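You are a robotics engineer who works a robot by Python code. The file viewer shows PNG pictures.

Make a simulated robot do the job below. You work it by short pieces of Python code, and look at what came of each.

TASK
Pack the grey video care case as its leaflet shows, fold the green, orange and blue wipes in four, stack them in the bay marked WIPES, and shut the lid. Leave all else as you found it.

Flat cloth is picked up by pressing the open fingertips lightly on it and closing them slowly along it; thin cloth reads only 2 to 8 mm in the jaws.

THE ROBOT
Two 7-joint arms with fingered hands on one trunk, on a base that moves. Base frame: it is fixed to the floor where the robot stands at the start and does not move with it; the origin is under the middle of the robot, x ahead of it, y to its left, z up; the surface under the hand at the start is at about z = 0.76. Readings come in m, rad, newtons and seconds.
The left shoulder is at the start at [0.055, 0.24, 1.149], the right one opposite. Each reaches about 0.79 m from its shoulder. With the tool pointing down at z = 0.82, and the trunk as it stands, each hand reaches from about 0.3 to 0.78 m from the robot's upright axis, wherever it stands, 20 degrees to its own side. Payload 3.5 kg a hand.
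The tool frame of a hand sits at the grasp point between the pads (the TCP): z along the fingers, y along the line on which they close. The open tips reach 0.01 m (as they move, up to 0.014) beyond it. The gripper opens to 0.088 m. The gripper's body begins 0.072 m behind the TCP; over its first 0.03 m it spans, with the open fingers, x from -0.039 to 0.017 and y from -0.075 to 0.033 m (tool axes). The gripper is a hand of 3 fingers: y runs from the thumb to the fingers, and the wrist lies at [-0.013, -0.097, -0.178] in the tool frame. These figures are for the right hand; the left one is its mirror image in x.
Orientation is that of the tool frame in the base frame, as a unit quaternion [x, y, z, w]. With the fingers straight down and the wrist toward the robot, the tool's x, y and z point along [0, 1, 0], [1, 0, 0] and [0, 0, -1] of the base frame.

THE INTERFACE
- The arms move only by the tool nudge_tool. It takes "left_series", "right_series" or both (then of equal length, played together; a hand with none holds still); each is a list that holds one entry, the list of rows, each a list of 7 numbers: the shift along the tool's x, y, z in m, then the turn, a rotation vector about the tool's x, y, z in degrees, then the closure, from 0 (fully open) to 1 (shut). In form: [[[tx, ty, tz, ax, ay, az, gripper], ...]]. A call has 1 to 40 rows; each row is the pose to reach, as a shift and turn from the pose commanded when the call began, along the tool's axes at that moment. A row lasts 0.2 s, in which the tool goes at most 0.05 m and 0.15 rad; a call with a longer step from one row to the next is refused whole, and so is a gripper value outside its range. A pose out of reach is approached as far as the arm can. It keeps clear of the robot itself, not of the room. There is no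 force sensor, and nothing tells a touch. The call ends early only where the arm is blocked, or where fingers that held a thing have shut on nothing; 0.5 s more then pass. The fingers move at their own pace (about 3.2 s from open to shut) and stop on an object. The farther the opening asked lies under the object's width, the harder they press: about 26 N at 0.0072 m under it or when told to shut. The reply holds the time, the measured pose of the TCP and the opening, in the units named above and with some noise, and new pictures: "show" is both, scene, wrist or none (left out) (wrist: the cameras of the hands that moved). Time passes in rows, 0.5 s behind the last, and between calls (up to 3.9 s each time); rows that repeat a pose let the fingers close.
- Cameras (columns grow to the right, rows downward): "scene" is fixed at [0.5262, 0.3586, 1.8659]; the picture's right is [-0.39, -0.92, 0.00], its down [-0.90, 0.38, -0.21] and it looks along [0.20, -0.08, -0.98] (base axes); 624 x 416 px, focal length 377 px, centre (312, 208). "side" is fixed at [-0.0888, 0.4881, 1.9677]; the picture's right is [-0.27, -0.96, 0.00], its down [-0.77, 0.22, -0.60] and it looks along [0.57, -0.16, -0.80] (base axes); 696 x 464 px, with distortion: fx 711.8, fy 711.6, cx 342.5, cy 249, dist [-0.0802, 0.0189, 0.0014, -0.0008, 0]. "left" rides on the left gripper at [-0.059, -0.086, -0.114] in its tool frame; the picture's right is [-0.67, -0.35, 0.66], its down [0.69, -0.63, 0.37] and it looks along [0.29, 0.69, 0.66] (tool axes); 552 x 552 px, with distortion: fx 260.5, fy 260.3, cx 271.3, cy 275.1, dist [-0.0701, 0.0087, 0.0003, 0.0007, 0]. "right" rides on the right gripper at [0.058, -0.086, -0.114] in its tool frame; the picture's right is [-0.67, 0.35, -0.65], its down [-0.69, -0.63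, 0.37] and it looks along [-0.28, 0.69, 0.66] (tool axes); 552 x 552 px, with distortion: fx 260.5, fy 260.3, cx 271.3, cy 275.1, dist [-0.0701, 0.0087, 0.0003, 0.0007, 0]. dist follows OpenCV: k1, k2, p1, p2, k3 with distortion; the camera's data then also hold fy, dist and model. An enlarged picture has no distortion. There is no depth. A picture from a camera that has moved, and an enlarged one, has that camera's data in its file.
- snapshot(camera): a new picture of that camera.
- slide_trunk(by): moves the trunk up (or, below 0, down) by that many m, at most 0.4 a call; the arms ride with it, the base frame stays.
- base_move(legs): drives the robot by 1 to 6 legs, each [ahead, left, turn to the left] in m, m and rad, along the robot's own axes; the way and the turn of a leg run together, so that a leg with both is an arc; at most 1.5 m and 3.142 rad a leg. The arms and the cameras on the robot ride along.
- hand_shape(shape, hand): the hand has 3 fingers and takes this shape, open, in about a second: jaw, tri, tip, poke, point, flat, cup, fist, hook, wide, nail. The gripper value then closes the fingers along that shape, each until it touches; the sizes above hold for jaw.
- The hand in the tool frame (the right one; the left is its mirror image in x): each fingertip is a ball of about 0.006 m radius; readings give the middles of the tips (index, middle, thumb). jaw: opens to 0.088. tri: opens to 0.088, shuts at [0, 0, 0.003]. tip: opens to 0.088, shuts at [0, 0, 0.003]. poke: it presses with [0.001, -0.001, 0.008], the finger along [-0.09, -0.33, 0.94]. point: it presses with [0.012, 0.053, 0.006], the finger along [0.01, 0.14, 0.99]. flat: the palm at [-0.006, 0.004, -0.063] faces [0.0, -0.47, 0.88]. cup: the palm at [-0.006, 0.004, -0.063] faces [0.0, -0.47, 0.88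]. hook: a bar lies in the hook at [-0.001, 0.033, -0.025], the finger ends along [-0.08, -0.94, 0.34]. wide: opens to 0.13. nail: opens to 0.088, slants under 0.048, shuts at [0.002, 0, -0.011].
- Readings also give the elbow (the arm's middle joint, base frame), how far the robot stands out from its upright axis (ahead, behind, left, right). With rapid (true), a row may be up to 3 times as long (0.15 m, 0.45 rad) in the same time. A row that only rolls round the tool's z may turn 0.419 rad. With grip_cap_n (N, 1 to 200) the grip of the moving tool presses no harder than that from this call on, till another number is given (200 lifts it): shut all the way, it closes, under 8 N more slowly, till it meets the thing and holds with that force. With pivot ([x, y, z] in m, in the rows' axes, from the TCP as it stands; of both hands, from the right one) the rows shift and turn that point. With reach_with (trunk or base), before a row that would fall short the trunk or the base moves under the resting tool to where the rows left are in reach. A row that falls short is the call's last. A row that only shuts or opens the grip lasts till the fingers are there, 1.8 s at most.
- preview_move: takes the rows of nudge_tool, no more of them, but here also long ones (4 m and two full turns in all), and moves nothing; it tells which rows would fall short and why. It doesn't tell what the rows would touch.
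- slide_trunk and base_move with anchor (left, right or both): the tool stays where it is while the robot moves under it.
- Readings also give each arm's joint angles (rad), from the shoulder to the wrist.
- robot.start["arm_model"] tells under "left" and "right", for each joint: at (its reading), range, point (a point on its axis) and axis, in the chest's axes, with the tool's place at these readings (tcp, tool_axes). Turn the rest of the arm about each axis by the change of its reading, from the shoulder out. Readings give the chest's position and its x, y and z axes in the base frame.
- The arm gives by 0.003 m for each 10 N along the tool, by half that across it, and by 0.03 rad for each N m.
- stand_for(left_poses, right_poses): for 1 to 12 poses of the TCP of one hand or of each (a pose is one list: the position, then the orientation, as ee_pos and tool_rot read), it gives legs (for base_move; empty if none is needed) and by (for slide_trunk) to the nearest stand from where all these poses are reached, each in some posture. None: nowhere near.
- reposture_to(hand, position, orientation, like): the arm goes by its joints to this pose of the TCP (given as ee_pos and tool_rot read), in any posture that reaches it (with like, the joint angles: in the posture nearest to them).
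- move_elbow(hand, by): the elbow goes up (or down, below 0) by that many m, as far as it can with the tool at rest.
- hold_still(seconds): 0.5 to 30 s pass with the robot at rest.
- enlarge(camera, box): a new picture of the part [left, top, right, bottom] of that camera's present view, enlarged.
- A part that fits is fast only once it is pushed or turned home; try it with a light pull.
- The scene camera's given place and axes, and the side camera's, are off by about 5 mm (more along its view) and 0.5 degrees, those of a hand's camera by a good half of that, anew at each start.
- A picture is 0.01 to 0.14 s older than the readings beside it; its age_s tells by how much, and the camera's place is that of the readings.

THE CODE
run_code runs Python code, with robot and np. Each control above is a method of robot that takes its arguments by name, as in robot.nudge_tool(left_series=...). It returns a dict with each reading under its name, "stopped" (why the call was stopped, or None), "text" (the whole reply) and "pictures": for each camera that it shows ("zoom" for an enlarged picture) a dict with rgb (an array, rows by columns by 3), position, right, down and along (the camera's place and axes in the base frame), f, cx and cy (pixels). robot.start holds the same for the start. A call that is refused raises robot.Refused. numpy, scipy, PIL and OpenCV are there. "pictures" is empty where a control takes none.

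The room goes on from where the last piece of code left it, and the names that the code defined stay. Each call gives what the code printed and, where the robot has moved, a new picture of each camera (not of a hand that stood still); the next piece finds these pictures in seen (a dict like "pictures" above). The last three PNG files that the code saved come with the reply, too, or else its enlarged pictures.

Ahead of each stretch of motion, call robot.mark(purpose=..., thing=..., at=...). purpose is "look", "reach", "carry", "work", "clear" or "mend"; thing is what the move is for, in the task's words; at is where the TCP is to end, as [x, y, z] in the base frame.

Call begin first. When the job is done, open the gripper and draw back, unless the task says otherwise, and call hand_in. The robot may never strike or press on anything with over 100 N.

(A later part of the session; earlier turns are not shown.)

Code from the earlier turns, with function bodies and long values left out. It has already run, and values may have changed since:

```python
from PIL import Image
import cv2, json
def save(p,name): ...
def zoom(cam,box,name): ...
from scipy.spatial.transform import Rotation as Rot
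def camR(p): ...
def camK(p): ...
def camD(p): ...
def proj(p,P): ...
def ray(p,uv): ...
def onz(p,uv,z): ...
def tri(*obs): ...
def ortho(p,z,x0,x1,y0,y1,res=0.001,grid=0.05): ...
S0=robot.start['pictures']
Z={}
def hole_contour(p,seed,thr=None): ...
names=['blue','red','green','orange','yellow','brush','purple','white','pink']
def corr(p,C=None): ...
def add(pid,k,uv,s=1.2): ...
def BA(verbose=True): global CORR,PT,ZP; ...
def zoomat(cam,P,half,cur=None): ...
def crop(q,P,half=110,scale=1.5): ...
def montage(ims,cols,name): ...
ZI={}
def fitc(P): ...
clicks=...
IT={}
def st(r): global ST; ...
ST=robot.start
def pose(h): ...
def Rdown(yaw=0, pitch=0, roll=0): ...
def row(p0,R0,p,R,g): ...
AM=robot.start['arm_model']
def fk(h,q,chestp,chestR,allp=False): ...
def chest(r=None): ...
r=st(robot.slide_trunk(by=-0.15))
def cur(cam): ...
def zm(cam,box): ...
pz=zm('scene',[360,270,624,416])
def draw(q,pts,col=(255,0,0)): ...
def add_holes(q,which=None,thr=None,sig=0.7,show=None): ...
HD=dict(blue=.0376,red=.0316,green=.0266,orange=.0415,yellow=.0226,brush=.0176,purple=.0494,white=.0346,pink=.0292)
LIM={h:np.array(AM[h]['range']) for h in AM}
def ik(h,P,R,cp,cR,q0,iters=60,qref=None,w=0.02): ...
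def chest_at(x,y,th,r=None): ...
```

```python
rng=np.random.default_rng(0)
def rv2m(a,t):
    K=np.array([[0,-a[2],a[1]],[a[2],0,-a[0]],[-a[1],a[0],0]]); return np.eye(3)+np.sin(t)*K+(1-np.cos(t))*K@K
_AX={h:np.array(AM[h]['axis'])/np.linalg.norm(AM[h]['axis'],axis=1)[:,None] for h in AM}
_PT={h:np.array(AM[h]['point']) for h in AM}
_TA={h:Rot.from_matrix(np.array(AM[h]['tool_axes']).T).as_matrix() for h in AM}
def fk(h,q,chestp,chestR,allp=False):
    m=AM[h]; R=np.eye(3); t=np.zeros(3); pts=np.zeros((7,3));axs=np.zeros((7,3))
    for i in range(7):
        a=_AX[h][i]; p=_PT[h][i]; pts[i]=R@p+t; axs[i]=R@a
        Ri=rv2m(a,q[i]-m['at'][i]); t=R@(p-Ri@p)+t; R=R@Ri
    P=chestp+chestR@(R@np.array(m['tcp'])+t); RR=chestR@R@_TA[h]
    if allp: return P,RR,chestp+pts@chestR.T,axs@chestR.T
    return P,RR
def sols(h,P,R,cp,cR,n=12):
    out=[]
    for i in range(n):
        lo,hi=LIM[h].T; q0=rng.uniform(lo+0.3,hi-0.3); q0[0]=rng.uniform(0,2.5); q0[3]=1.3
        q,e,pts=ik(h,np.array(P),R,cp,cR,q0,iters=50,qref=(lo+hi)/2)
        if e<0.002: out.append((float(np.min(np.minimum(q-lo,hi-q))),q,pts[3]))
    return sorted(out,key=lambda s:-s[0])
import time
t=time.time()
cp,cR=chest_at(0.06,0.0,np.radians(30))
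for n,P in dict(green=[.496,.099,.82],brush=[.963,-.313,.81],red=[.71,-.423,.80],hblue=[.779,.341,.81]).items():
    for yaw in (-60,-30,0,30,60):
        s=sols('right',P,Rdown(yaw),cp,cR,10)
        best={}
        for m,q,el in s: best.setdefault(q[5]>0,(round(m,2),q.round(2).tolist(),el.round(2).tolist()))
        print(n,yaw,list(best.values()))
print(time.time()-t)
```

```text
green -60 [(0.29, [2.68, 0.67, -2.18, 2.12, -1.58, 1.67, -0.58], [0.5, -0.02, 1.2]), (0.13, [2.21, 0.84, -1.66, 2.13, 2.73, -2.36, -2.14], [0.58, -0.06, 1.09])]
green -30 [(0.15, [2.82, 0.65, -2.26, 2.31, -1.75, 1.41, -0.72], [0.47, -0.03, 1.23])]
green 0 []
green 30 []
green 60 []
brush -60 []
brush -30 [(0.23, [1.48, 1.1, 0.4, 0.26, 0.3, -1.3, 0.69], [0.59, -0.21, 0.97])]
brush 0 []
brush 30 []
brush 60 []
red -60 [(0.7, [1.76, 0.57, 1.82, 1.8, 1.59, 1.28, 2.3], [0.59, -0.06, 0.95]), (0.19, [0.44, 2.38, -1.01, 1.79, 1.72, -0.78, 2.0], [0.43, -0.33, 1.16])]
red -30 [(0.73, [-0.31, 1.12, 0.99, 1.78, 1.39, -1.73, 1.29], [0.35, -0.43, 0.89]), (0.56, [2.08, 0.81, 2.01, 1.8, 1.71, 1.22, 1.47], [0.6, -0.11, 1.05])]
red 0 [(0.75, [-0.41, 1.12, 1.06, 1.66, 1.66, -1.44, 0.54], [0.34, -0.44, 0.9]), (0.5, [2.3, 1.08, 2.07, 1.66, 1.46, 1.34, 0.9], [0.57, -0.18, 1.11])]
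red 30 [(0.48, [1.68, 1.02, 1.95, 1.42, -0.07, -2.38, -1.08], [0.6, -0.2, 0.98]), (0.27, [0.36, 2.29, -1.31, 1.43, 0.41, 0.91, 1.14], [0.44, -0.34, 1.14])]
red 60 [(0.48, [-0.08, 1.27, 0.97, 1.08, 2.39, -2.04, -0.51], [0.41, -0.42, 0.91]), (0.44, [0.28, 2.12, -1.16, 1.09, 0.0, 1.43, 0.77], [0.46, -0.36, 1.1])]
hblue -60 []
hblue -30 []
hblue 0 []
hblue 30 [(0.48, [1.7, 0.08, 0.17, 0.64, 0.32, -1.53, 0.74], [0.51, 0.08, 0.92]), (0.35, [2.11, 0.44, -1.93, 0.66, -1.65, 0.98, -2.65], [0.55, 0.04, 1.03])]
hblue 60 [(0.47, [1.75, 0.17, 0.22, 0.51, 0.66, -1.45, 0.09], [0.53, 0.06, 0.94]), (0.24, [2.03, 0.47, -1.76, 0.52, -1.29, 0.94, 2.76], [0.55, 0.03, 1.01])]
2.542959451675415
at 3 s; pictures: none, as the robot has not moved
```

```python
ZT=ZP['table']-0.001
q=corr(Z['sc_green']); print(onz(q,(262,414),ZT),onz(q,(622,231),ZT))
e0,e1=onz(q,(262,414),ZT),onz(q,(622,231),ZT)
def edge_x(y): return e0[0]+(y-e0[1])*(e1[0]-e0[0])/(e1[1]-e0[1])
SK=np.array([(0.226,0.08),(0.226,-0.08),(0.21,-0.135),(0.165,-0.165),(0.21,0.135),(0.165,0.165)])
def clear(x,y,th):
    P=SK@Rot.from_euler('z',th).as_matrix()[:2,:2].T+[x,y]; return np.min(edge_x(P[:,1])-P[:,0])
def reach_margin(h,P,yaw,cp,cR,q0):
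    sh=fk(h,q0,cp,cR,True)[2][1]; d=np.array(P)-sh; d[2]=0; d/=np.linalg.norm(d); q=np.array(q0); last=None
    for m in np.arange(-0.08,0.08,0.005):
        q,e,pts=ik(h,np.array(P)+m*d,Rdown(yaw),cp,cR,q,iters=80)
        if e>0.001 and last is not None: break
        if e<=0.001: last=m
    return None if last is None else round(last,3)
for th in (25,30,35,40,45):
  for y in (-0.06,-0.03,0,0.03):
    x=clear(0,y,np.radians(th))-0.018
    cp,cR=chest_at(x,y,np.radians(th))
    print(th,y,round(x,3),[reach_margin('right',P,yaw,cp,cR,[1.9,0.8,-1.6,0.9,-1.6,1.1,-2.3]) for P,yaw in [([.963,-.313,.81],-25),([.963,-.313,.87],-25),([.779,.341,.81],30),([.779,.341,.87],30),([.779,.341,.81],15)]])
```

```text
[0.3259 0.0513 0.7632] [ 0.3424 -0.3406  0.7632]
25 -0.06 0.067 [np.float64(0.01), np.float64(0.005), np.float64(-0.05), np.float64(-0.05), np.float64(-0.06)]
25 -0.03 0.065 [np.float64(0.005), np.float64(0.0), np.float64(-0.025), np.float64(-0.03), np.float64(-0.035)]
25 0 0.064 [np.float64(-0.005), np.float64(-0.01), np.float64(-0.005), np.float64(-0.01), np.float64(-0.015)]
25 0.03 0.063 [np.float64(-0.015), np.float64(-0.025), np.float64(0.015), np.float64(0.01), np.float64(0.01)]
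30 -0.06 0.064 [np.float64(0.015), np.float64(0.01), np.float64(-0.03), np.float64(-0.03), np.float64(-0.035)]
30 -0.03 0.062 [np.float64(0.01), np.float64(0.0), np.float64(-0.005), np.float64(-0.01), np.float64(-0.015)]
30 0 0.061 [np.float64(0.0), np.float64(-0.01), np.float64(0.015), np.float64(0.01), np.float64(0.01)]
30 0.03 0.06 [np.float64(-0.015), np.float64(-0.025), np.float64(0.035), np.float64(0.03), np.float64(0.03)]
35 -0.06 0.063 [np.float64(0.02), np.float64(0.015), np.float64(-0.005), np.float64(-0.01), np.float64(-0.015)]
35 -0.03 0.061 [np.float64(0.01), np.float64(0.005), np.float64(0.015), np.float64(0.01), np.float64(0.01)]
35 0 0.06 [np.float64(0.0), np.float64(-0.01), np.float64(0.035), np.float64(0.03), np.float64(0.03)]
35 0.03 0.059 [np.float64(-0.015), np.float64(-0.025), np.float64(0.055), np.float64(0.05), np.float64(0.05)]
40 -0.06 0.064 [np.float64(0.025), np.float64(0.015), np.float64(0.02), np.float64(0.015), np.float64(0.01)]
40 -0.03 0.062 [np.float64(0.01), np.float64(0.005), np.float64(0.04), np.float64(0.035), np.float64(0.03)]
40 0 0.061 [np.float64(-0.005), np.float64(-0.01), np.float64(0.06), np.float64(0.055), np.float64(0.055)]
40 0.03 0.06 [np.float64(-0.02), np.float64(-0.03), np.float64(0.075), np.float64(0.07), np.float64(0.075)]
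45 -0.06 0.066 [np.float64(0.025), np.float64(0.015), np.float64(0.04), np.float64(0.035), np.float64(0.035)]
45 -0.03 0.065 [np.float64(0.01), np.float64(0.0), np.float64(0.06), np.float64(0.055), np.float64(0.055)]
45 0 0.064 [np.float64(-0.01), np.float64(-0.015), np.float64(0.075), np.float64(0.075), np.float64(0.075)]
45 0.03 0.063 [np.float64(-0.03), np.float64(-0.035), np.float64(0.075), np.float64(0.075), np.float64(0.075)]
at 3 s; pictures: none, as the robot has not moved
```

```python
from scipy.spatial.transform import Slerp
from scipy.ndimage import uniform_filter1d
GR={'left':0.0,'right':0.0}; CMD={}
def G(w): return float(np.clip(1-w/0.088,0,1))
def traj(p0,R0,g0,wps,smooth=0.5,dt=0.02):
    # wps: (pos, R, grip, speed m/s or ('t',seconds))
    T=[0];P=[p0];Rs=[R0];Gs=[g0]
    for p,R,g,v in wps:
        p=np.array(p,float) if p is not None else P[-1]; R=R if R is not None else Rs[-1]; g=g if g is not None else Gs[-1]
        d=v[1] if isinstance(v,tuple) else max(np.linalg.norm(p-P[-1])/v,(Rs[-1].inv()*R).magnitude()/0.6,0.04)
        T.append(T[-1]+d);P.append(p);Rs.append(R);Gs.append(g)
    rv=np.array([(R0.inv()*R).as_rotvec() for R in Rs]); X=np.c_[np.array(P),rv,Gs]
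    tot=T[-1]+smooth; n=max(1,int(np.ceil(tot/0.2-1e-6))); t=np.arange(-smooth*1.5,T[-1]+smooth*1.5+dt,dt)
    Y=np.stack([np.interp(t,T,X[:,i]) for i in range(7)],1)
    if smooth>0: Y=uniform_filter1d(Y,int(round(smooth/dt))|1,axis=0,mode='nearest')
    ts=-smooth/2+np.arange(1,n+1)*tot/n
    O=np.stack([np.interp(ts,t,Y[:,i]) for i in range(7)],1); O[-1]=X[-1]
    return O,T
def torows(p0,R0,O): return [[float(v) for v in [*R0.inv().apply(o[:3]-p0),*np.degrees(o[3:6]),np.clip(o[6],0,1)]] for o in O]
def brief(r):
    s=f"t={r.get('time')} stopped={r['stopped']}"
    for h in ('left','right'):
        if h+'_ee_pos' in r:
            R=Rot.from_quat(r[h+'_tool_rot']); y=R.apply([0,1,0]); z=R.apply([0,0,1])
            s+=f"\n {h} {r[h+'_ee_pos']} yaw {np.degrees(np.arctan2(y[1],y[0])):.1f} z {z.round(3)} w {r[h+'_grip_width']} q {r[h+'_joint angles']} el {r[h+'_elbow']}"
    s+=f"\n base {r.get('robot x, y, heading')} chest {r.get('chest position')}"
    print(s)
def go(left=None,right=None,smooth=0.5,cap=None,preview=False,usecmd=False,quiet=False,**kw):
    ser={};end={}
    for h,w in (('left',left),('right',right)):
        if w is None: continue
        p0,R0=CMD[h] if (usecmd and h in CMD) else pose(h)
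        O,T=traj(p0,R0,GR[h],w,smooth); ser[h]=torows(p0,R0,O); end[h]=(O[-1,:3],R0*Rot.from_rotvec(O[-1,3:6]),O[-1,6])
    n=max(len(v) for v in ser.values())
    a={h+'_series':[v+[v[-1]]*(n-len(v))] for h,v in ser.items()}
    if preview:
        r=robot.preview_move(**a); print(n,'rows:',r['text']); return r
    if cap: a['grip_cap_n']=cap
    r=robot.nudge_tool(**a,**kw); st({**ST,**r})
    for h in end:
        CMD[h]=end[h][:2] if not r['stopped'] else pose(h); GR[h]=float(end[h][2])
    if r['stopped']: print('STOPPED',r['text'])
    if not quiet: brief(ST)
    return r
# refit the items with the refined calibration
def refit_items():
    global ZT
    ZT=ZP['table']-0.001
    for n,(a,b,ta,tb) in clicks.items():
        qa,qb=[corr(q) for q in ZI[n]]
        c,r=fitc([onz(qa,u,ZT+0.001) for u in a]+[onz(qb,u,ZT+0.001) for u in b]); IT[n]=dict(xy=c,d=2*r)
        if ta: IT[n]['top']=tri((qa,ta),(qb,tb))[0]
        print(n,IT[n])
refit_items()
g=IT['green']['xy']; Rg=Rdown(-15); hg=PT['h_green']
go(left=[([g[0]-0.01,g[1]+0.04,0.885],Rg,G(0.06),0.2),([*g,0.875],Rg,G(0.06),0.12),([*g,0.818],Rg,None,0.1),([*g,0.88],Rg,None,0.2),([hg[0],hg[1],0.87],Rdown(0),None,0.2),([hg[0],hg[1],0.82],Rdown(0),None,0.2)],preview=True)
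save(zm('scene',[270,340,400,416]),'a.png')
cp,cR=chest_at(0.065,-0.06,np.radians(42))
for yaw in (-30,-15,0,15,30):
    s=sols('right',[.577,.149,.81],Rdown(yaw),cp,cR,14); best={}
    for m,q,el in s: best.setdefault((q[5]>0,q[6]>0),(round(m,2),q.round(2).tolist(),el.round(2).tolist()))
    print(yaw,list(best.values()))
```

```text
green {'xy': array([0.4954, 0.0996]), 'd': np.float64(0.02497440199268593), 'top': array([0.4958, 0.0992, 0.8362])}
yellow {'xy': array([0.5769, 0.1493]), 'd': np.float64(0.021063282412197046), 'top': array([0.5768, 0.1494, 0.8323])}
pink {'xy': array([ 0.6907, -0.1529]), 'd': np.float64(0.02736667242964348), 'top': array([ 0.6913, -0.1536,  0.817 ])}
blue {'xy': array([ 0.7139, -0.2531]), 'd': np.float64(0.036973747391145347), 'top': array([ 0.7119, -0.2506,  0.8402])}
red {'xy': array([ 0.7096, -0.4219]), 'd': np.float64(0.029513264027157805)}
orange {'xy': array([ 0.8278, -0.3298]), 'd': np.float64(0.03802864405375218), 'top': array([ 0.8284, -0.3298,  0.8389])}
white {'xy': array([ 0.8254, -0.4213]), 'd': np.float64(0.03448499288293261)}
brush {'xy': array([ 0.9614, -0.3117]), 'd': np.float64(0.014697074739599794), 'top': array([ 0.9642, -0.3132,  0.836 ])}
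24 rows: left hand would fall short: row 16, 17, 18, 19, 20, 21, 22, 23, 24 (row 16: joint 2 at its end (1 is at the shoulder); short by 0.009 m and 0.0 rad; another posture of the arm reaches the last pose; with reach_with the robot looks for a place from which the rows are in reach)
left fingertips at the last pose, as now bent (base frame): [[0.83, 0.211, 0.82], [0.831, 0.225, 0.819], [0.731, 0.216, 0.821]]
-30 [(0.33, [2.01, 1.02, -1.55, 2.02, 2.37, -2.46, -2.67], [0.61, -0.06, 1.05]), (0.12, [2.71, 0.72, -2.45, 2.01, -1.73, 1.41, -0.92], [0.51, -0.01, 1.2])]
-15 [(0.09, [1.91, 1.08, -1.44, 2.13, 2.19, -2.45, -2.92], [0.62, -0.08, 1.03]), (0.04, [1.04, -0.36, 0.14, 2.09, 0.73, 2.79, 2.33], [0.34, 0.06, 0.76]), (0.03, [2.78, 0.71, -2.53, 2.11, -1.81, 1.2, -0.95], [0.49, -0.01, 1.22])]
0 [(0.13, [2.72, 0.88, -2.43, 2.2, -2.1, 1.28, -1.08], [0.53, -0.05, 1.2])]
15 [(0.23, [2.55, 1.11, -2.23, 2.28, -2.37, 1.4, -1.36], [0.58, -0.1, 1.16]), (0.22, [1.82, 1.24, -1.36, 2.29, 1.72, -2.05, 2.63], [0.63, -0.14, 1.03])]
30 [(0.18, [2.02, 1.34, -1.62, 2.33, -2.62, 1.63, -1.86], [0.62, -0.16, 1.07])]
at 3 s; pictures: scene, side, a.png
```

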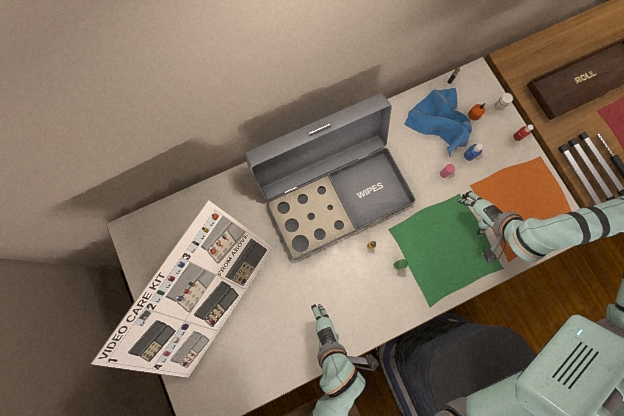

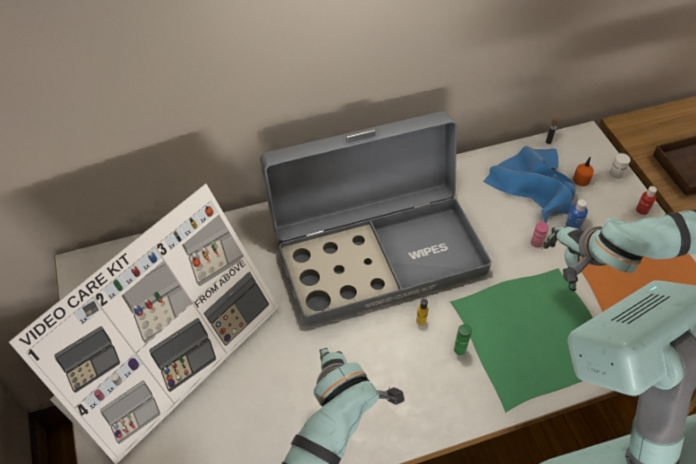

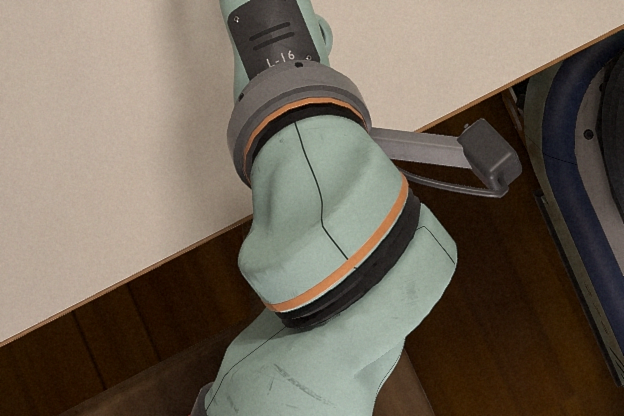

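```python
a=np.clip((S0['scene']['rgb'][330:416,250:420].astype(float)/255)**0.5*300,0,255).astype(np.uint8)
b=np.clip((S0['left']['rgb'][420:552,380:552].astype(float)/255)**0.5*350,0,255).astype(np.uint8)
q1=zm('scene',[250,330,420,416]); c=np.clip((q1['rgb'].astype(float)/255)**0.5*300,0,255).astype(np.uint8)
q2=zm('side',[150,380,480,464]); d=np.clip((q2['rgb'].astype(float)/255)**0.5*300,0,255).astype(np.uint8)
montage([cv2.resize(a,None,fx=3.6,fy=3.6,interpolation=cv2.INTER_CUBIC),cv2.resize(b,None,fx=3.2,fy=3.2,interpolation=cv2.INTER_CUBIC),c,d],2,'a.png')
for z in (0,0.2,0.4,0.5): print(z,onz(S0['scene'],(320,412),z),onz(S0['scene'],(345,402),z),onz(S0['left'],(500,490),z),onz(S0['left'],(505,545),z))
cp,cR=chest()
for P,yaw in [([*g,0.875],-15),([*g,0.875],-30),([hg[0],hg[1],0.82],0),([hg[0],hg[1],0.82],-15)]:
    s=sols('left',P,Rdown(yaw),cp,cR,20)
    for m,q,el in s[:8]: print(yaw,round(m,2),q.round(2).tolist(),el.round(2).tolist())
    print()
```

```text
0 [0.0167 0.5351 0.    ] [0.0106 0.4139 0.    ] [0.1954 0.4791 0.    ] [0.0898 0.5625 0.    ]
0.2 [0.0713 0.5162 0.2   ] [0.0658 0.4079 0.2   ] [0.222  0.4474 0.2   ] [0.1351 0.5161 0.2   ]
0.4 [0.1259 0.4973 0.4   ] [0.1211 0.402  0.4   ] [0.2487 0.4157 0.4   ] [0.1803 0.4697 0.4   ]
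0.5 [0.1532 0.4878 0.5   ] [0.1487 0.399  0.5   ] [0.262  0.3999 0.5   ] [0.2029 0.4466 0.5   ]
-15 0.18 [1.85, 1.2, -1.12, 2.33, 1.72, -1.73, 1.87] [0.38, 0.42, 1.04]
-15 0.18 [1.85, 1.2, -1.12, 2.33, 1.72, -1.73, 1.87] [0.38, 0.42, 1.04]
-15 0.18 [2.2, 1.26, -1.53, 2.34, -2.32, 1.44, -2.13] [0.36, 0.42, 1.1]
-15 0.18 [2.2, 1.26, -1.53, 2.34, -2.32, 1.44, -2.13] [0.36, 0.42, 1.1]
-15 0.18 [2.2, 1.26, -1.53, 2.34, -2.32, 1.44, -2.13] [0.36, 0.42, 1.1]
-15 0.18 [2.2, 1.26, -1.54, 2.34, -2.32, 1.43, -2.12] [0.36, 0.42, 1.1]

-30 0.21 [1.71, 1.24, -0.98, 2.31, 1.71, -1.57, 1.46] [0.37, 0.44, 1.01]
-30 0.21 [1.71, 1.24, -0.98, 2.31, 1.71, -1.57, 1.46] [0.37, 0.44, 1.01]
-30 0.2 [2.02, 1.32, -1.36, 2.31, -2.22, 1.31, -2.44] [0.35, 0.44, 1.07]
-30 0.2 [2.02, 1.32, -1.36, 2.31, -2.22, 1.31, -2.44] [0.35, 0.44, 1.07]
-30 0.2 [2.02, 1.32, -1.36, 2.31, -2.22, 1.31, -2.44] [0.35, 0.44, 1.07]
-30 0.2 [2.02, 1.32, -1.36, 2.31, -2.22, 1.31, -2.44] [0.35, 0.44, 1.07]

0 0.97 [1.49, 0.57, -0.28, 1.0, 1.02, -1.67, 0.82] [0.43, 0.3, 0.9]
0 0.72 [1.48, 0.32, 0.2, 1.0, 0.63, -1.77, 0.61] [0.43, 0.24, 0.87]
0 0.71 [1.49, 0.31, 0.21, 1.0, 0.62, -1.77, 0.61] [0.43, 0.24, 0.87]
0 0.69 [1.49, 0.29, 0.26, 1.0, 0.58, -1.78, 0.58] [0.43, 0.24, 0.87]
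0 0.68 [1.49, 0.28, 0.27, 1.0, 0.57, -1.78, 0.57] [0.43, 0.24, 0.87]
0 0.68 [1.49, 0.28, 0.28, 1.0, 0.56, -1.78, 0.57] [0.43, 0.23, 0.87]
0 0.66 [1.5, 0.26, 0.32, 1.0, 0.52, -1.78, 0.55] [0.43, 0.23, 0.87]
0 0.66 [1.5, 0.26, 0.32, 1.0, 0.52, -1.78, 0.54] [0.43, 0.23, 0.87]

-15 0.85 [1.49, 0.45, 0.04, 0.94, 0.95, -1.71, 0.4] [0.43, 0.28, 0.89]
-15 0.84 [1.49, 0.44, 0.05, 0.94, 0.94, -1.71, 0.39] [0.43, 0.28, 0.89]
-15 0.84 [1.49, 0.44, 0.05, 0.94, 0.94, -1.71, 0.39] [0.43, 0.28, 0.89]
-15 0.84 [1.49, 0.43, 0.07, 0.94, 0.93, -1.71, 0.39] [0.43, 0.27, 0.89]
-15 0.82 [1.49, 0.42, 0.11, 0.94, 0.9, -1.72, 0.37] [0.43, 0.27, 0.88]
-15 0.78 [1.5, 0.38, 0.18, 0.94, 0.84, -1.74, 0.34] [0.43, 0.26, 0.88]
-15 0.39 [1.93, -0.01, 1.55, 0.96, 1.85, 1.5, 1.89] [0.43, 0.14, 0.96]
-15 0.39 [1.93, -0.01, 1.55, 0.96, 1.85, 1.5, 1.89] [0.43, 0.14, 0.96]
at 3 s; pictures: a.png
```

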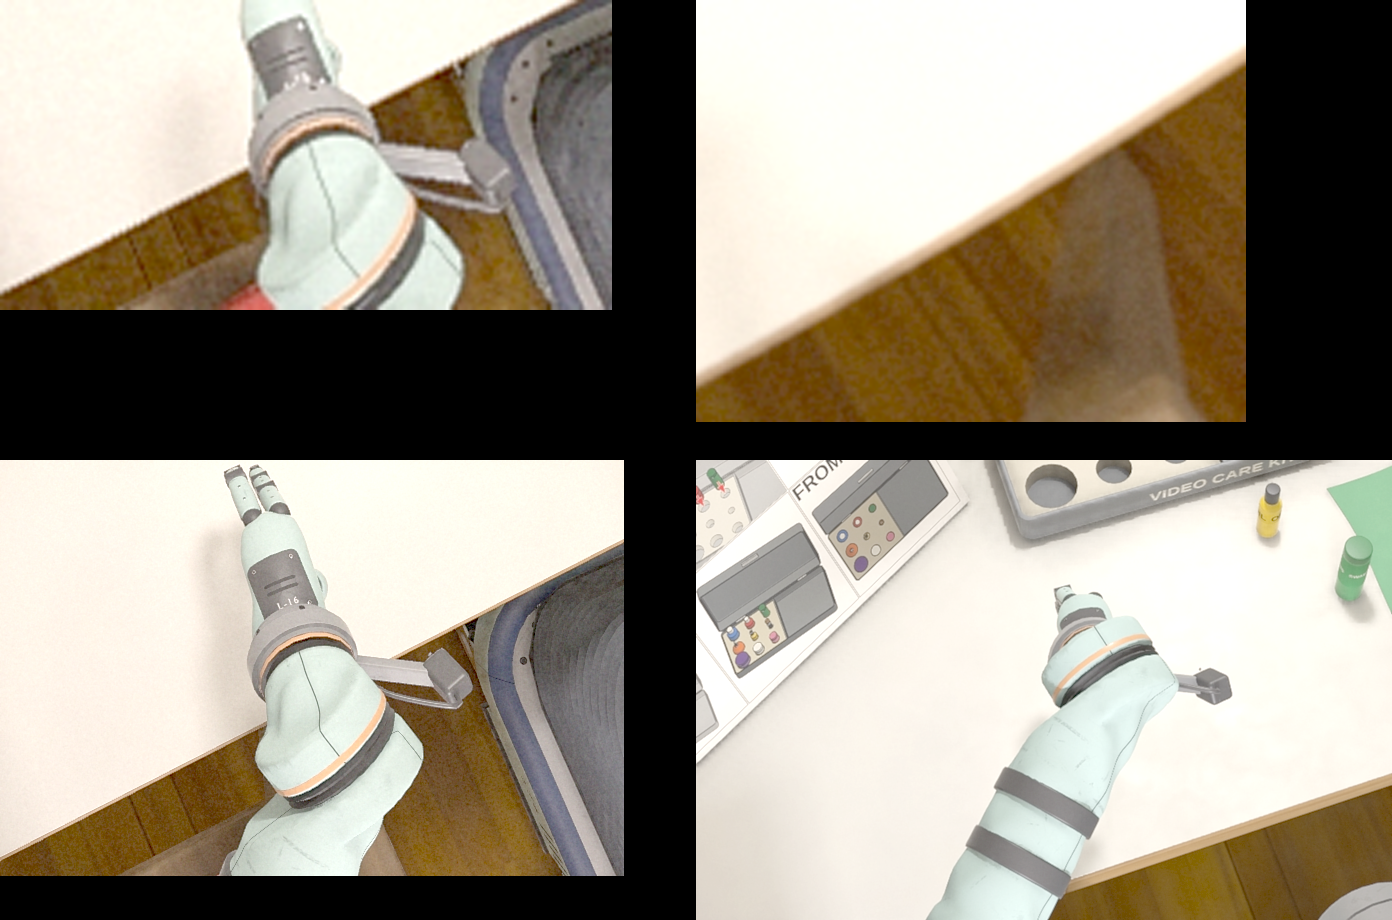

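```python
def jpath(h,P,R,like,n=8):
    cp,cR=chest(); q0=np.array(ST[h+'_joint angles']); q1,e,_=ik(h,np.array(P),R,cp,cR,like,iters=100)
    print('err',round(e,4),q1.round(2))
    for s in np.linspace(0,1,n+1):
        p,r,pts,_=fk(h,q0+s*(q1-q0),cp,cR,True); print('  ',p.round(3),'z',r[:,2].round(2),'y',r[:,1].round(2),'el',pts[3].round(2))
    return q1
Rg=Rdown(-25)
q1=jpath('left',[g[0],g[1]+0.01,0.885],Rg,[1.6,1.2,-0.9,2.3,1.71,-1.57,1.46])
```

```text
err 0.0 [ 1.69  1.24 -0.92  2.32  1.76 -1.67  1.57]
   [0.43  0.357 0.876] z [ 0. -0. -1.] y [1. 0. 0.] el [0.12 0.54 0.98]
   [0.444 0.336 0.867] z [ 0.   -0.08 -1.  ] y [ 1.   -0.01  0.  ] el [0.14 0.54 0.95]
   [0.459 0.307 0.861] z [-0.   -0.15 -0.99] y [ 1.   -0.05  0.  ] el [0.17 0.54 0.94]
   [0.473 0.272 0.86 ] z [-0.02 -0.2  -0.98] y [ 0.99 -0.11  0.  ] el [0.2  0.53 0.93]
   [0.483 0.234 0.861] z [-0.03 -0.22 -0.98] y [ 0.98 -0.18  0.  ] el [0.24 0.52 0.92]
   [0.49  0.196 0.866] z [-0.05 -0.2  -0.98] y [ 0.97 -0.25  0.  ] el [0.28 0.5  0.93]
   [0.494 0.16  0.872] z [-0.05 -0.16 -0.99] y [ 0.95 -0.32  0.  ] el [0.31 0.48 0.95]
   [0.495 0.131 0.878] z [-0.04 -0.09 -0.99] y [ 0.92 -0.38  0.  ] el [0.34 0.46 0.98]
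   [0.495 0.11  0.885] z [ 0.  0. -1.] y [ 0.91 -0.42  0.  ] el [0.36 0.44 1.01]
at 3 s; pictures: none, as the robot has not moved
```

```python
def repost(h,P,R,like):
    r=robot.reposture_to(hand=h,position=[float(v) for v in P],orientation=[float(v) for v in R.as_quat()],like=[float(v) for v in like]); st({**ST,**r}); CMD[h]=(np.array(P),R); brief(ST); return r
robot.mark(purpose='reach',thing='green swabs bottle',at=[float(g[0]),float(g[1]),0.818])
r=repost('left',[g[0],g[1]+0.008,0.89],Rg,q1)
def circ(c,z,r,n=48):
    a=np.linspace(0,2*np.pi,n+1); return np.c_[c[0]+r*np.cos(a),c[1]+r*np.sin(a),np.full(n+1,z)]
def overlay(q,curves,cols=((255,0,0),(0,255,255),(255,255,0),(255,0,255)),im=None):
    im=(q['rgb'] if im is None else im).copy(); qq=corr(q)
    for i,C in enumerate(curves):
        U=proj(qq,C)
        for u in U:
            if abs(u).max()<3000: cv2.circle(im,tuple((u*8).astype(int)),6,cols[i%len(cols)],-1,cv2.LINE_AA,3)
    return im
def zat(cam,P,half):
    p=cur(cam); u,v=proj(corr(p),P); h,w=p['rgb'].shape[:2]
    u=np.clip(u,half,w-half); v=np.clip(v,half,h-half)
    return zm(cam,[u-half,v-half,u+half,v+half])
qz=zat('left',[*g,0.80],70)
Image.fromarray(overlay(qz,[circ(g,ZT+0.001,0.012),circ(g,0.836,0.012)])).save('a.png')
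save(zm('scene',[230,330,400,416]),'b.png')
```

```text
t=5.6 stopped=None
 left [0.4965, 0.1082, 0.8881] yaw -25.1 z [-0.002 -0.001 -1.   ] w 0.0877 q [1.698, 1.232, -0.908, 2.314, 1.775, -1.689, 1.58] el [0.362, 0.439, 1.016]
 right [0.5371, -0.0964, 0.9076] yaw -0.2 z [-0.008 -0.003 -1.   ] w 0.0877 q [2.206, 1.145, -1.442, 2.14, -2.356, 1.707, -2.129] el [0.374, -0.388, 1.107]
 base [0.0019, 0.0008, -0.001] chest [0.0836, 0.0003, 0.9843]
at 6 s; pictures: scene, left, side, a.png, b.png
```

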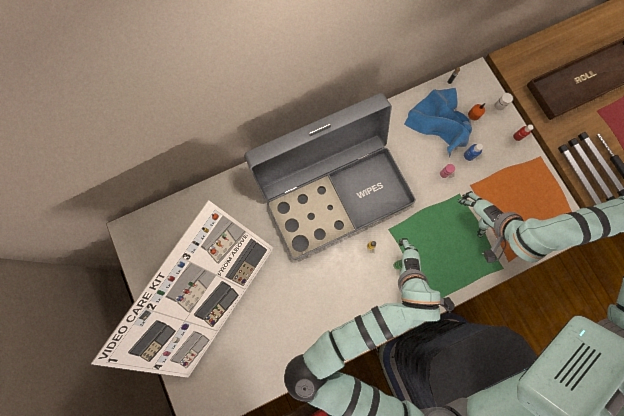

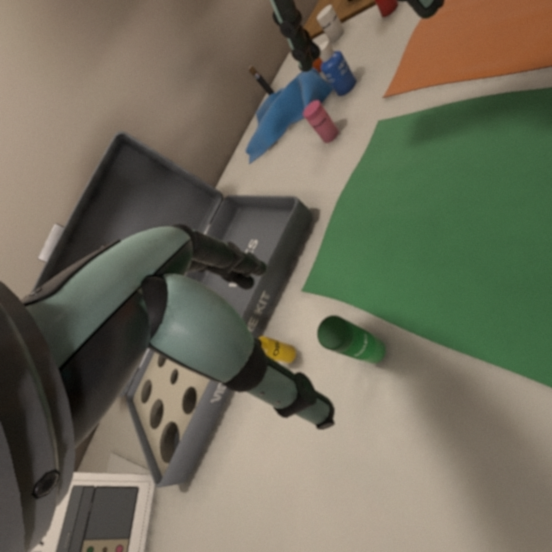

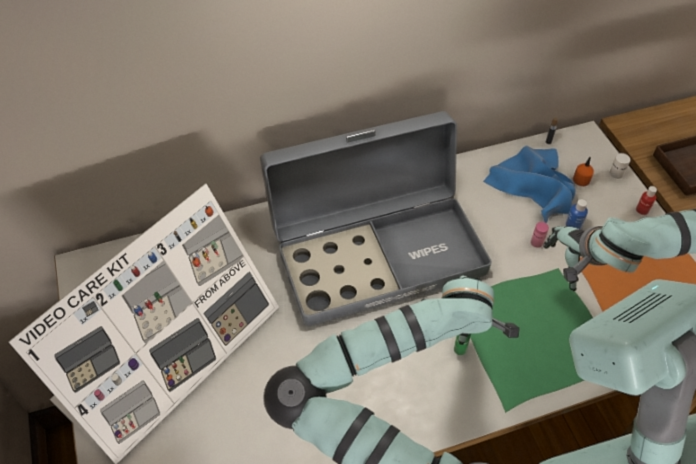

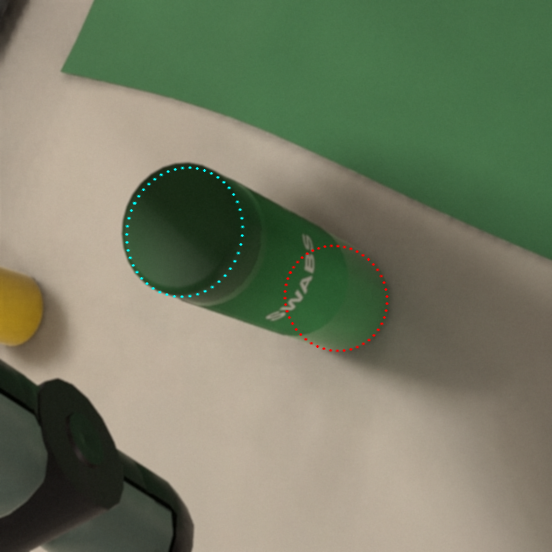

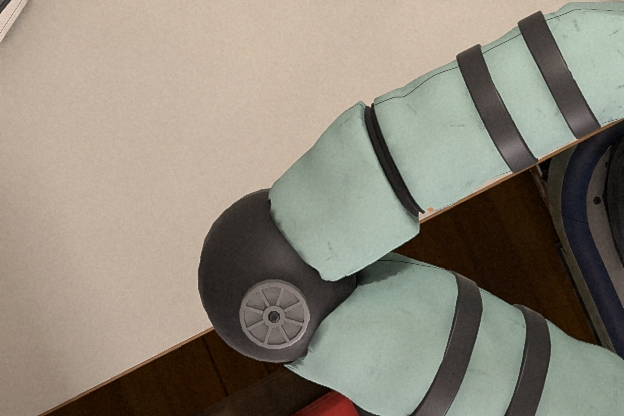

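```python
def refine_corner(q,P,win=9):
    u=proj(corr(q),P); g_=cv2.cvtColor(q['rgb'],cv2.COLOR_RGB2GRAY)
    c=cv2.cornerSubPix(g_,np.array([[u]],np.float32),(win,win),(-1,-1),(3,40,0.01)).ravel(); return u,c
def add_pts(cam,ids,half=40,sig=2.0,doadd=True):
    ims=[];p=cur(cam)
    for i in ids:
        u=proj(corr(p),PT[i]); h,w=p['rgb'].shape[:2]
        if not(8<u[0]<w-8 and 8<u[1]<h-8): continue
        q=zat(cam,PT[i],half); u,c=refine_corner(q,PT[i]); print(i,(c-u).round(1))
        if doadd and np.linalg.norm(c-u)<12: add(i,q,c,sig)
        im=q['rgb'].copy(); cv2.drawMarker(im,tuple(np.round(c).astype(int)),(255,0,0),cv2.MARKER_CROSS,9,1); cv2.drawMarker(im,tuple(np.round(u).astype(int)),(0,255,255),cv2.MARKER_TILTED_CROSS,7,1)
        ims.append(np.array(Image.fromarray(im).crop((int(u[0])-70,int(u[1])-70,int(u[0])+70,int(u[1])+70)).resize((280,280))))
    return ims
ims=add_pts('left',['gFL','gFR','oFL','b1'],46); montage(ims,4,'a.png')
def tips(h):
    p,R=pose(h); return p+R.apply(ST[h+'_fingertips'])
def sph(q,c,r):
    d=np.array(c)-corr(q)['position']; d/=np.linalg.norm(d); a=np.cross(d,[0,0,1.]); a/=np.linalg.norm(a); b=np.cross(d,a); t=np.linspace(0,2*np.pi,30)[:,None]
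    return c+r*(np.cos(t)*a+np.sin(t)*b)
qq=[zat('left',tips('left')[0],50),zat('left',tips('left')[2],50)]
montage([overlay(q,[sph(q,t,0.006) for t in tips('left')]) for q in qq],2,'b.png')
qq=[zat('right',tips('right')[0],50),zat('right',tips('right')[2],50)]
montage([overlay(q,[sph(q,t,0.006) for t in tips('right')]) for q in qq],2,'c.png')
```

```text
gFL [-1.5 -1.4]
gFR [-1.4  2.5]
oFL [-0.6 -0.5]
b1 [-1.6  2.3]
at 6 s; pictures: a.png, b.png, c.png
```

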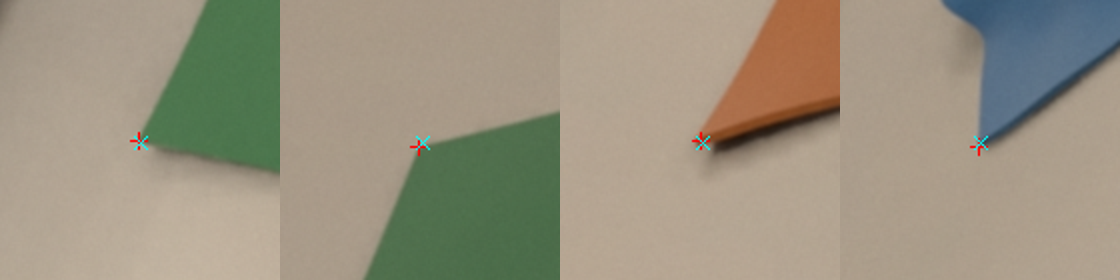

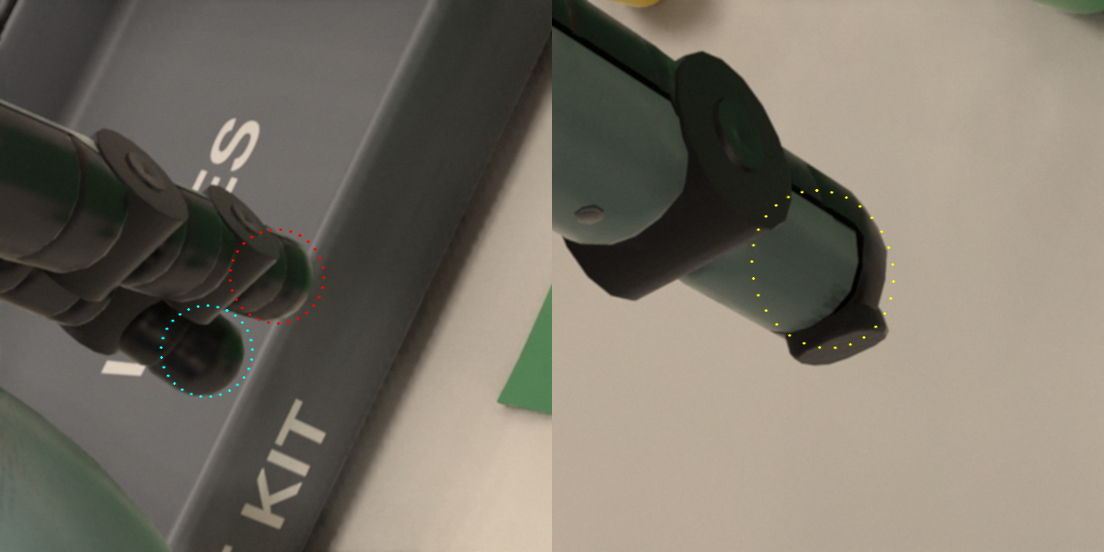

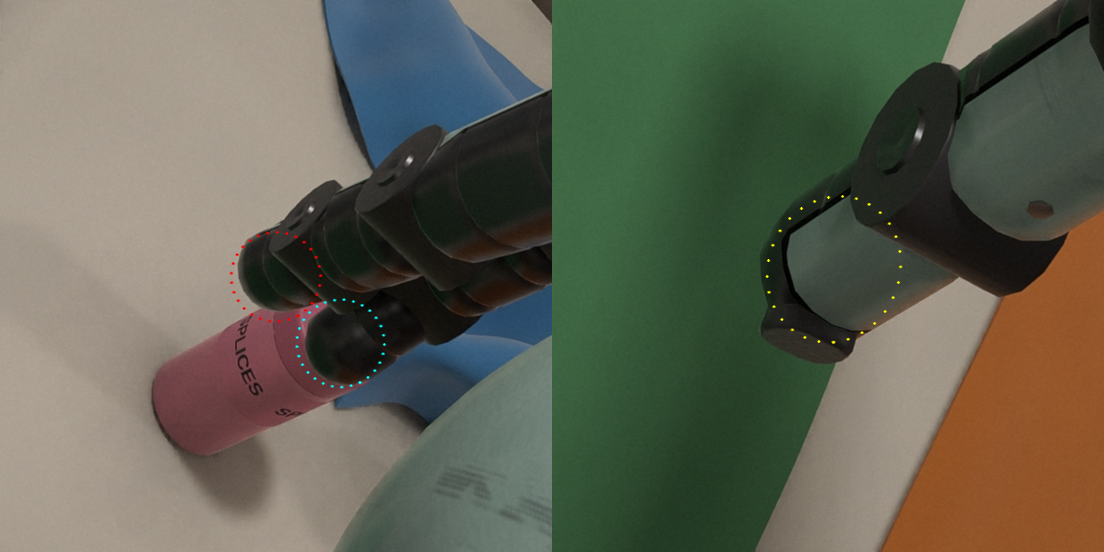

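```python
BA(False); refit_items()
g=IT['green']['xy']
def tcp_for(h,xy,z,R,off=None):
    off=np.array(off if off is not None else [0.0015 if h=='left' else -0.0015,0,0]); P=np.array([xy[0],xy[1],z])-R.apply(off); return P
P=tcp_for('left',g,0.818,Rg)
go(left=[([P[0],P[1],0.862],Rg,G(0.07),0.08),(P,Rg,G(0.045),0.07),(None,None,G(0.034),('t',0.3))],smooth=0.4,cap=8)
go(left=[(None,None,1.0,('t',0.05))],smooth=0,cap=8,usecmd=True)
```

```text
green {'xy': array([0.4958, 0.0993]), 'd': np.float64(0.02496053975138308), 'top': array([0.4961, 0.0989, 0.8361])}
yellow {'xy': array([0.5772, 0.149 ]), 'd': np.float64(0.021056312476115037), 'top': array([0.5771, 0.1492, 0.8322])}
pink {'xy': array([ 0.6912, -0.1532]), 'd': np.float64(0.0273648489977079), 'top': array([ 0.6918, -0.1538,  0.8168])}
blue {'xy': array([ 0.7144, -0.2534]), 'd': np.float64(0.036971956584432704), 'top': array([ 0.7125, -0.2508,  0.8401])}
red {'xy': array([ 0.7103, -0.4222]), 'd': np.float64(0.029513129072126804)}
orange {'xy': array([ 0.8284, -0.3301]), 'd': np.float64(0.03802968974035972), 'top': array([ 0.829 , -0.33  ,  0.8388])}
white {'xy': array([ 0.826 , -0.4215]), 'd': np.float64(0.03448592488592216)}
brush {'xy': array([ 0.962 , -0.3119]), 'd': np.float64(0.014699467617257031), 'top': array([ 0.9648, -0.3134,  0.8359])}
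t=9.2 stopped=None
 left [0.4944, 0.0973, 0.8203] yaw -25.1 z [-0.002 -0.001 -1.   ] w 0.0347 q [1.546, 1.155, -0.986, 2.351, 1.52, -1.644, 1.623] el [0.369, 0.433, 0.972]
 right [0.5369, -0.0965, 0.9076] yaw -0.2 z [-0.008 -0.003 -1.   ] w 0.0877 q [2.206, 1.145, -1.443, 2.14, -2.356, 1.707, -2.129] el [0.374, -0.388, 1.107]
 base [0.0019, 0.0008, -0.001] chest [0.0834, 0.0002, 0.9844]
t=10.6 stopped=None
 left [0.4945, 0.0974, 0.8202] yaw -25.1 z [-0.002 -0.001 -1.   ] w 0.0199 q [1.546, 1.155, -0.986, 2.351, 1.52, -1.644, 1.623] el [0.369, 0.433, 0.972]
 right [0.5369, -0.0965, 0.9075] yaw -0.2 z [-0.008 -0.003 -1.   ] w 0.0877 q [2.206, 1.145, -1.443, 2.14, -2.356, 1.707, -2.129] el [0.374, -0.388, 1.107]
 base [0.0019, 0.0008, -0.001] chest [0.0834, 0.0002, 0.9844]
at 11 s; pictures: scene, left, side
```

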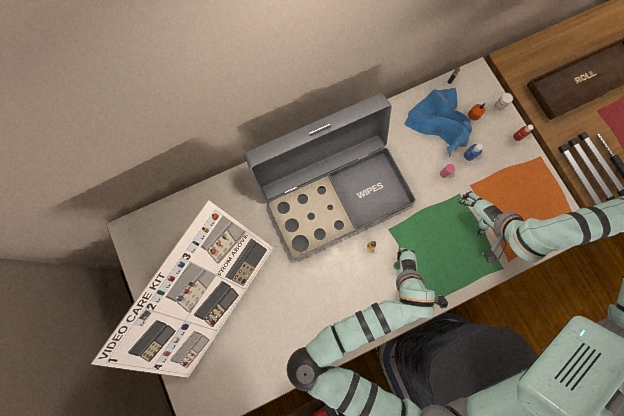

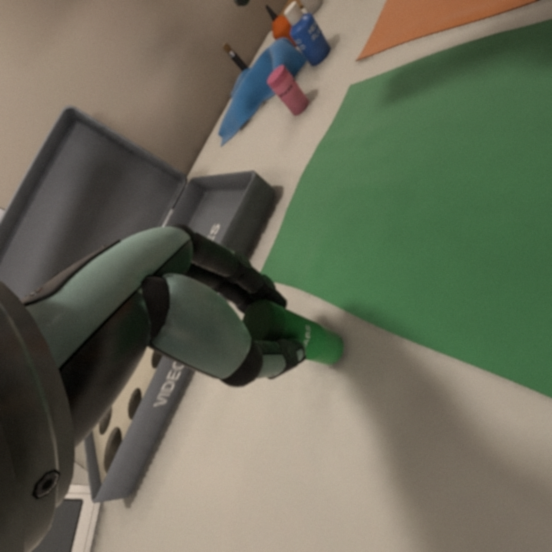

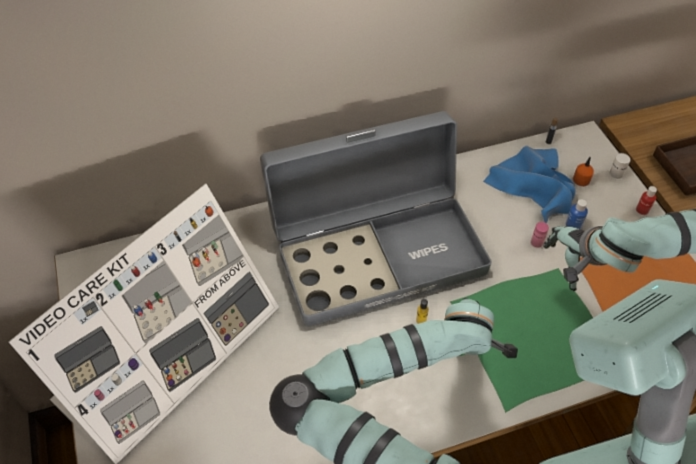

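```python
qz=zat('left',[*g,0.785],50)
Image.fromarray(overlay(qz,[circ(g,ZT+0.001,0.012),circ(g,0.80,0.012)])).save('a.png')
print(ST['left_fingertips'])
p,R=pose('left'); OFF=R.inv().apply(np.array([*g,ZT])-p); print(OFF)
hg=PT['h_green']; Rh=Rdown(-5)
def over(hole,R,off,gap): return np.array([hole[0],hole[1],ZP['foam']+gap])-R.apply(off)
Pt=over(hg,Rh,OFF,0.006); print(Pt)
wp=[([p[0],p[1],0.89],None,None,0.12),([0.60,0.15,0.915],Rdown(-18),None,0.2),([Pt[0]-0.01,Pt[1],0.895],Rh,None,0.2),([Pt[0],Pt[1],0.88],Rh,None,0.08),(Pt,Rh,None,0.06)]
go(left=wp,preview=True)
```

```text
[[-0.0051, 0.0147, 0.0033], [0.009, 0.0136, 0.0034], [0.0, -0.0175, 0.0018]]
[0.0024 0.0004 0.0572]
[0.7829 0.2149 0.8529]
17 rows: every row is in reach
left fingertips at the last pose, as now bent (base frame): [[0.796, 0.209, 0.851], [0.797, 0.223, 0.851], [0.764, 0.217, 0.852]]
at 11 s; pictures: scene, side, a.png
```

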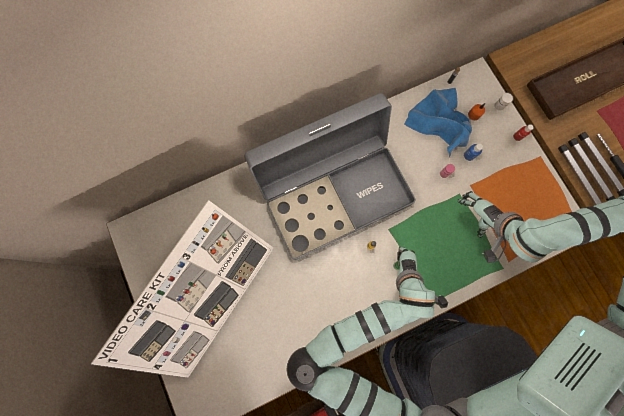

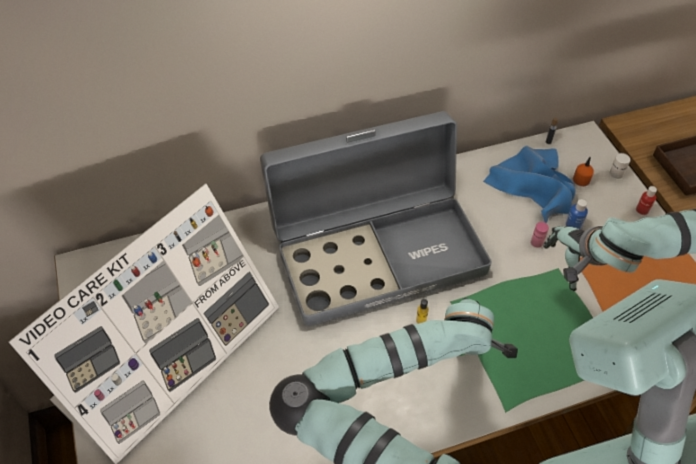

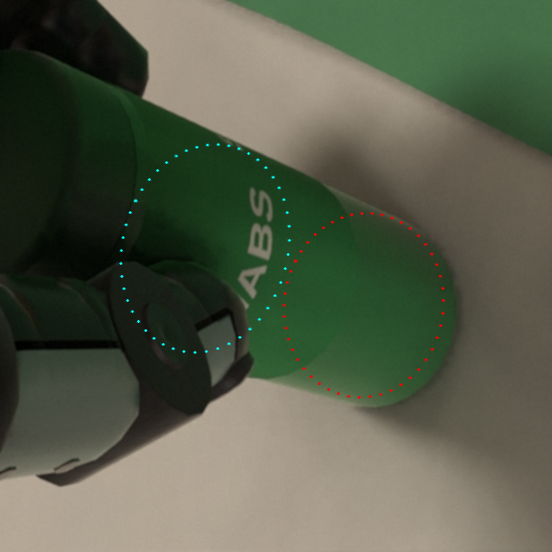

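```python
OFF=np.array([0.002,-0.001,0.0572]); Pt=over(hg,Rh,OFF,0.006)
wp=[([p[0],p[1],0.885],None,None,0.12),([0.60,0.11,0.915],Rdown(-18),None,0.2),([Pt[0]-0.01,Pt[1],0.895],Rh,None,0.2),([Pt[0],Pt[1],0.878],Rh,None,0.08),(Pt,Rh,None,0.05)]
robot.mark(purpose='carry',thing='green swabs bottle',at=[float(Pt[0]),float(Pt[1]),0.825])
go(left=wp)
def look_hole(h,n,off,rad,cams=None,name='a.png'):
    p,R=pose(h); b=p+R.apply(off); H=PT['h_'+n]; ims=[]; qs={}
    for cam in (cams or [h,'side','scene']):
        q=zat(cam,H+[0,0,0.012],{'side':35,'scene':35}.get(cam,50)); qs[cam]=q
        im=overlay(q,[circ(b,b[2]+0.001,rad),circ(H,H[2],HD[n]/2)])
        if cam in('side','scene'):
            u,v=proj(corr(q),H+[0,0,0.012]); hs=138; im=np.array(Image.fromarray(im).crop((int(u)-hs,int(v)-hs,int(u)+hs,int(v)+hs)).resize((552,552),Image.BICUBIC))
        ims.append(im)
    montage(ims,2 if len(ims)!=3 else 3,name); return qs
qs=look_hole('left','green',OFF,0.012,['left','right','side','scene'])
```

```text
t=15.0 stopped=None
 left [0.7836, 0.2157, 0.8544] yaw -4.9 z [ 0.006  0.005 -1.   ] w 0.0199 q [1.719, 0.843, -0.913, 1.009, 1.497, -1.417, 0.843] el [0.423, 0.347, 0.979]
 right [0.5369, -0.0965, 0.9076] yaw -0.2 z [-0.008 -0.003 -1.   ] w 0.0877 q [2.206, 1.145, -1.442, 2.142, -2.356, 1.707, -2.129] el [0.374, -0.388, 1.108]
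 base [0.0019, 0.0008, -0.001] chest [0.0841, 0.0002, 0.9844]
at 15 s; pictures: scene, left, side, a.png
```

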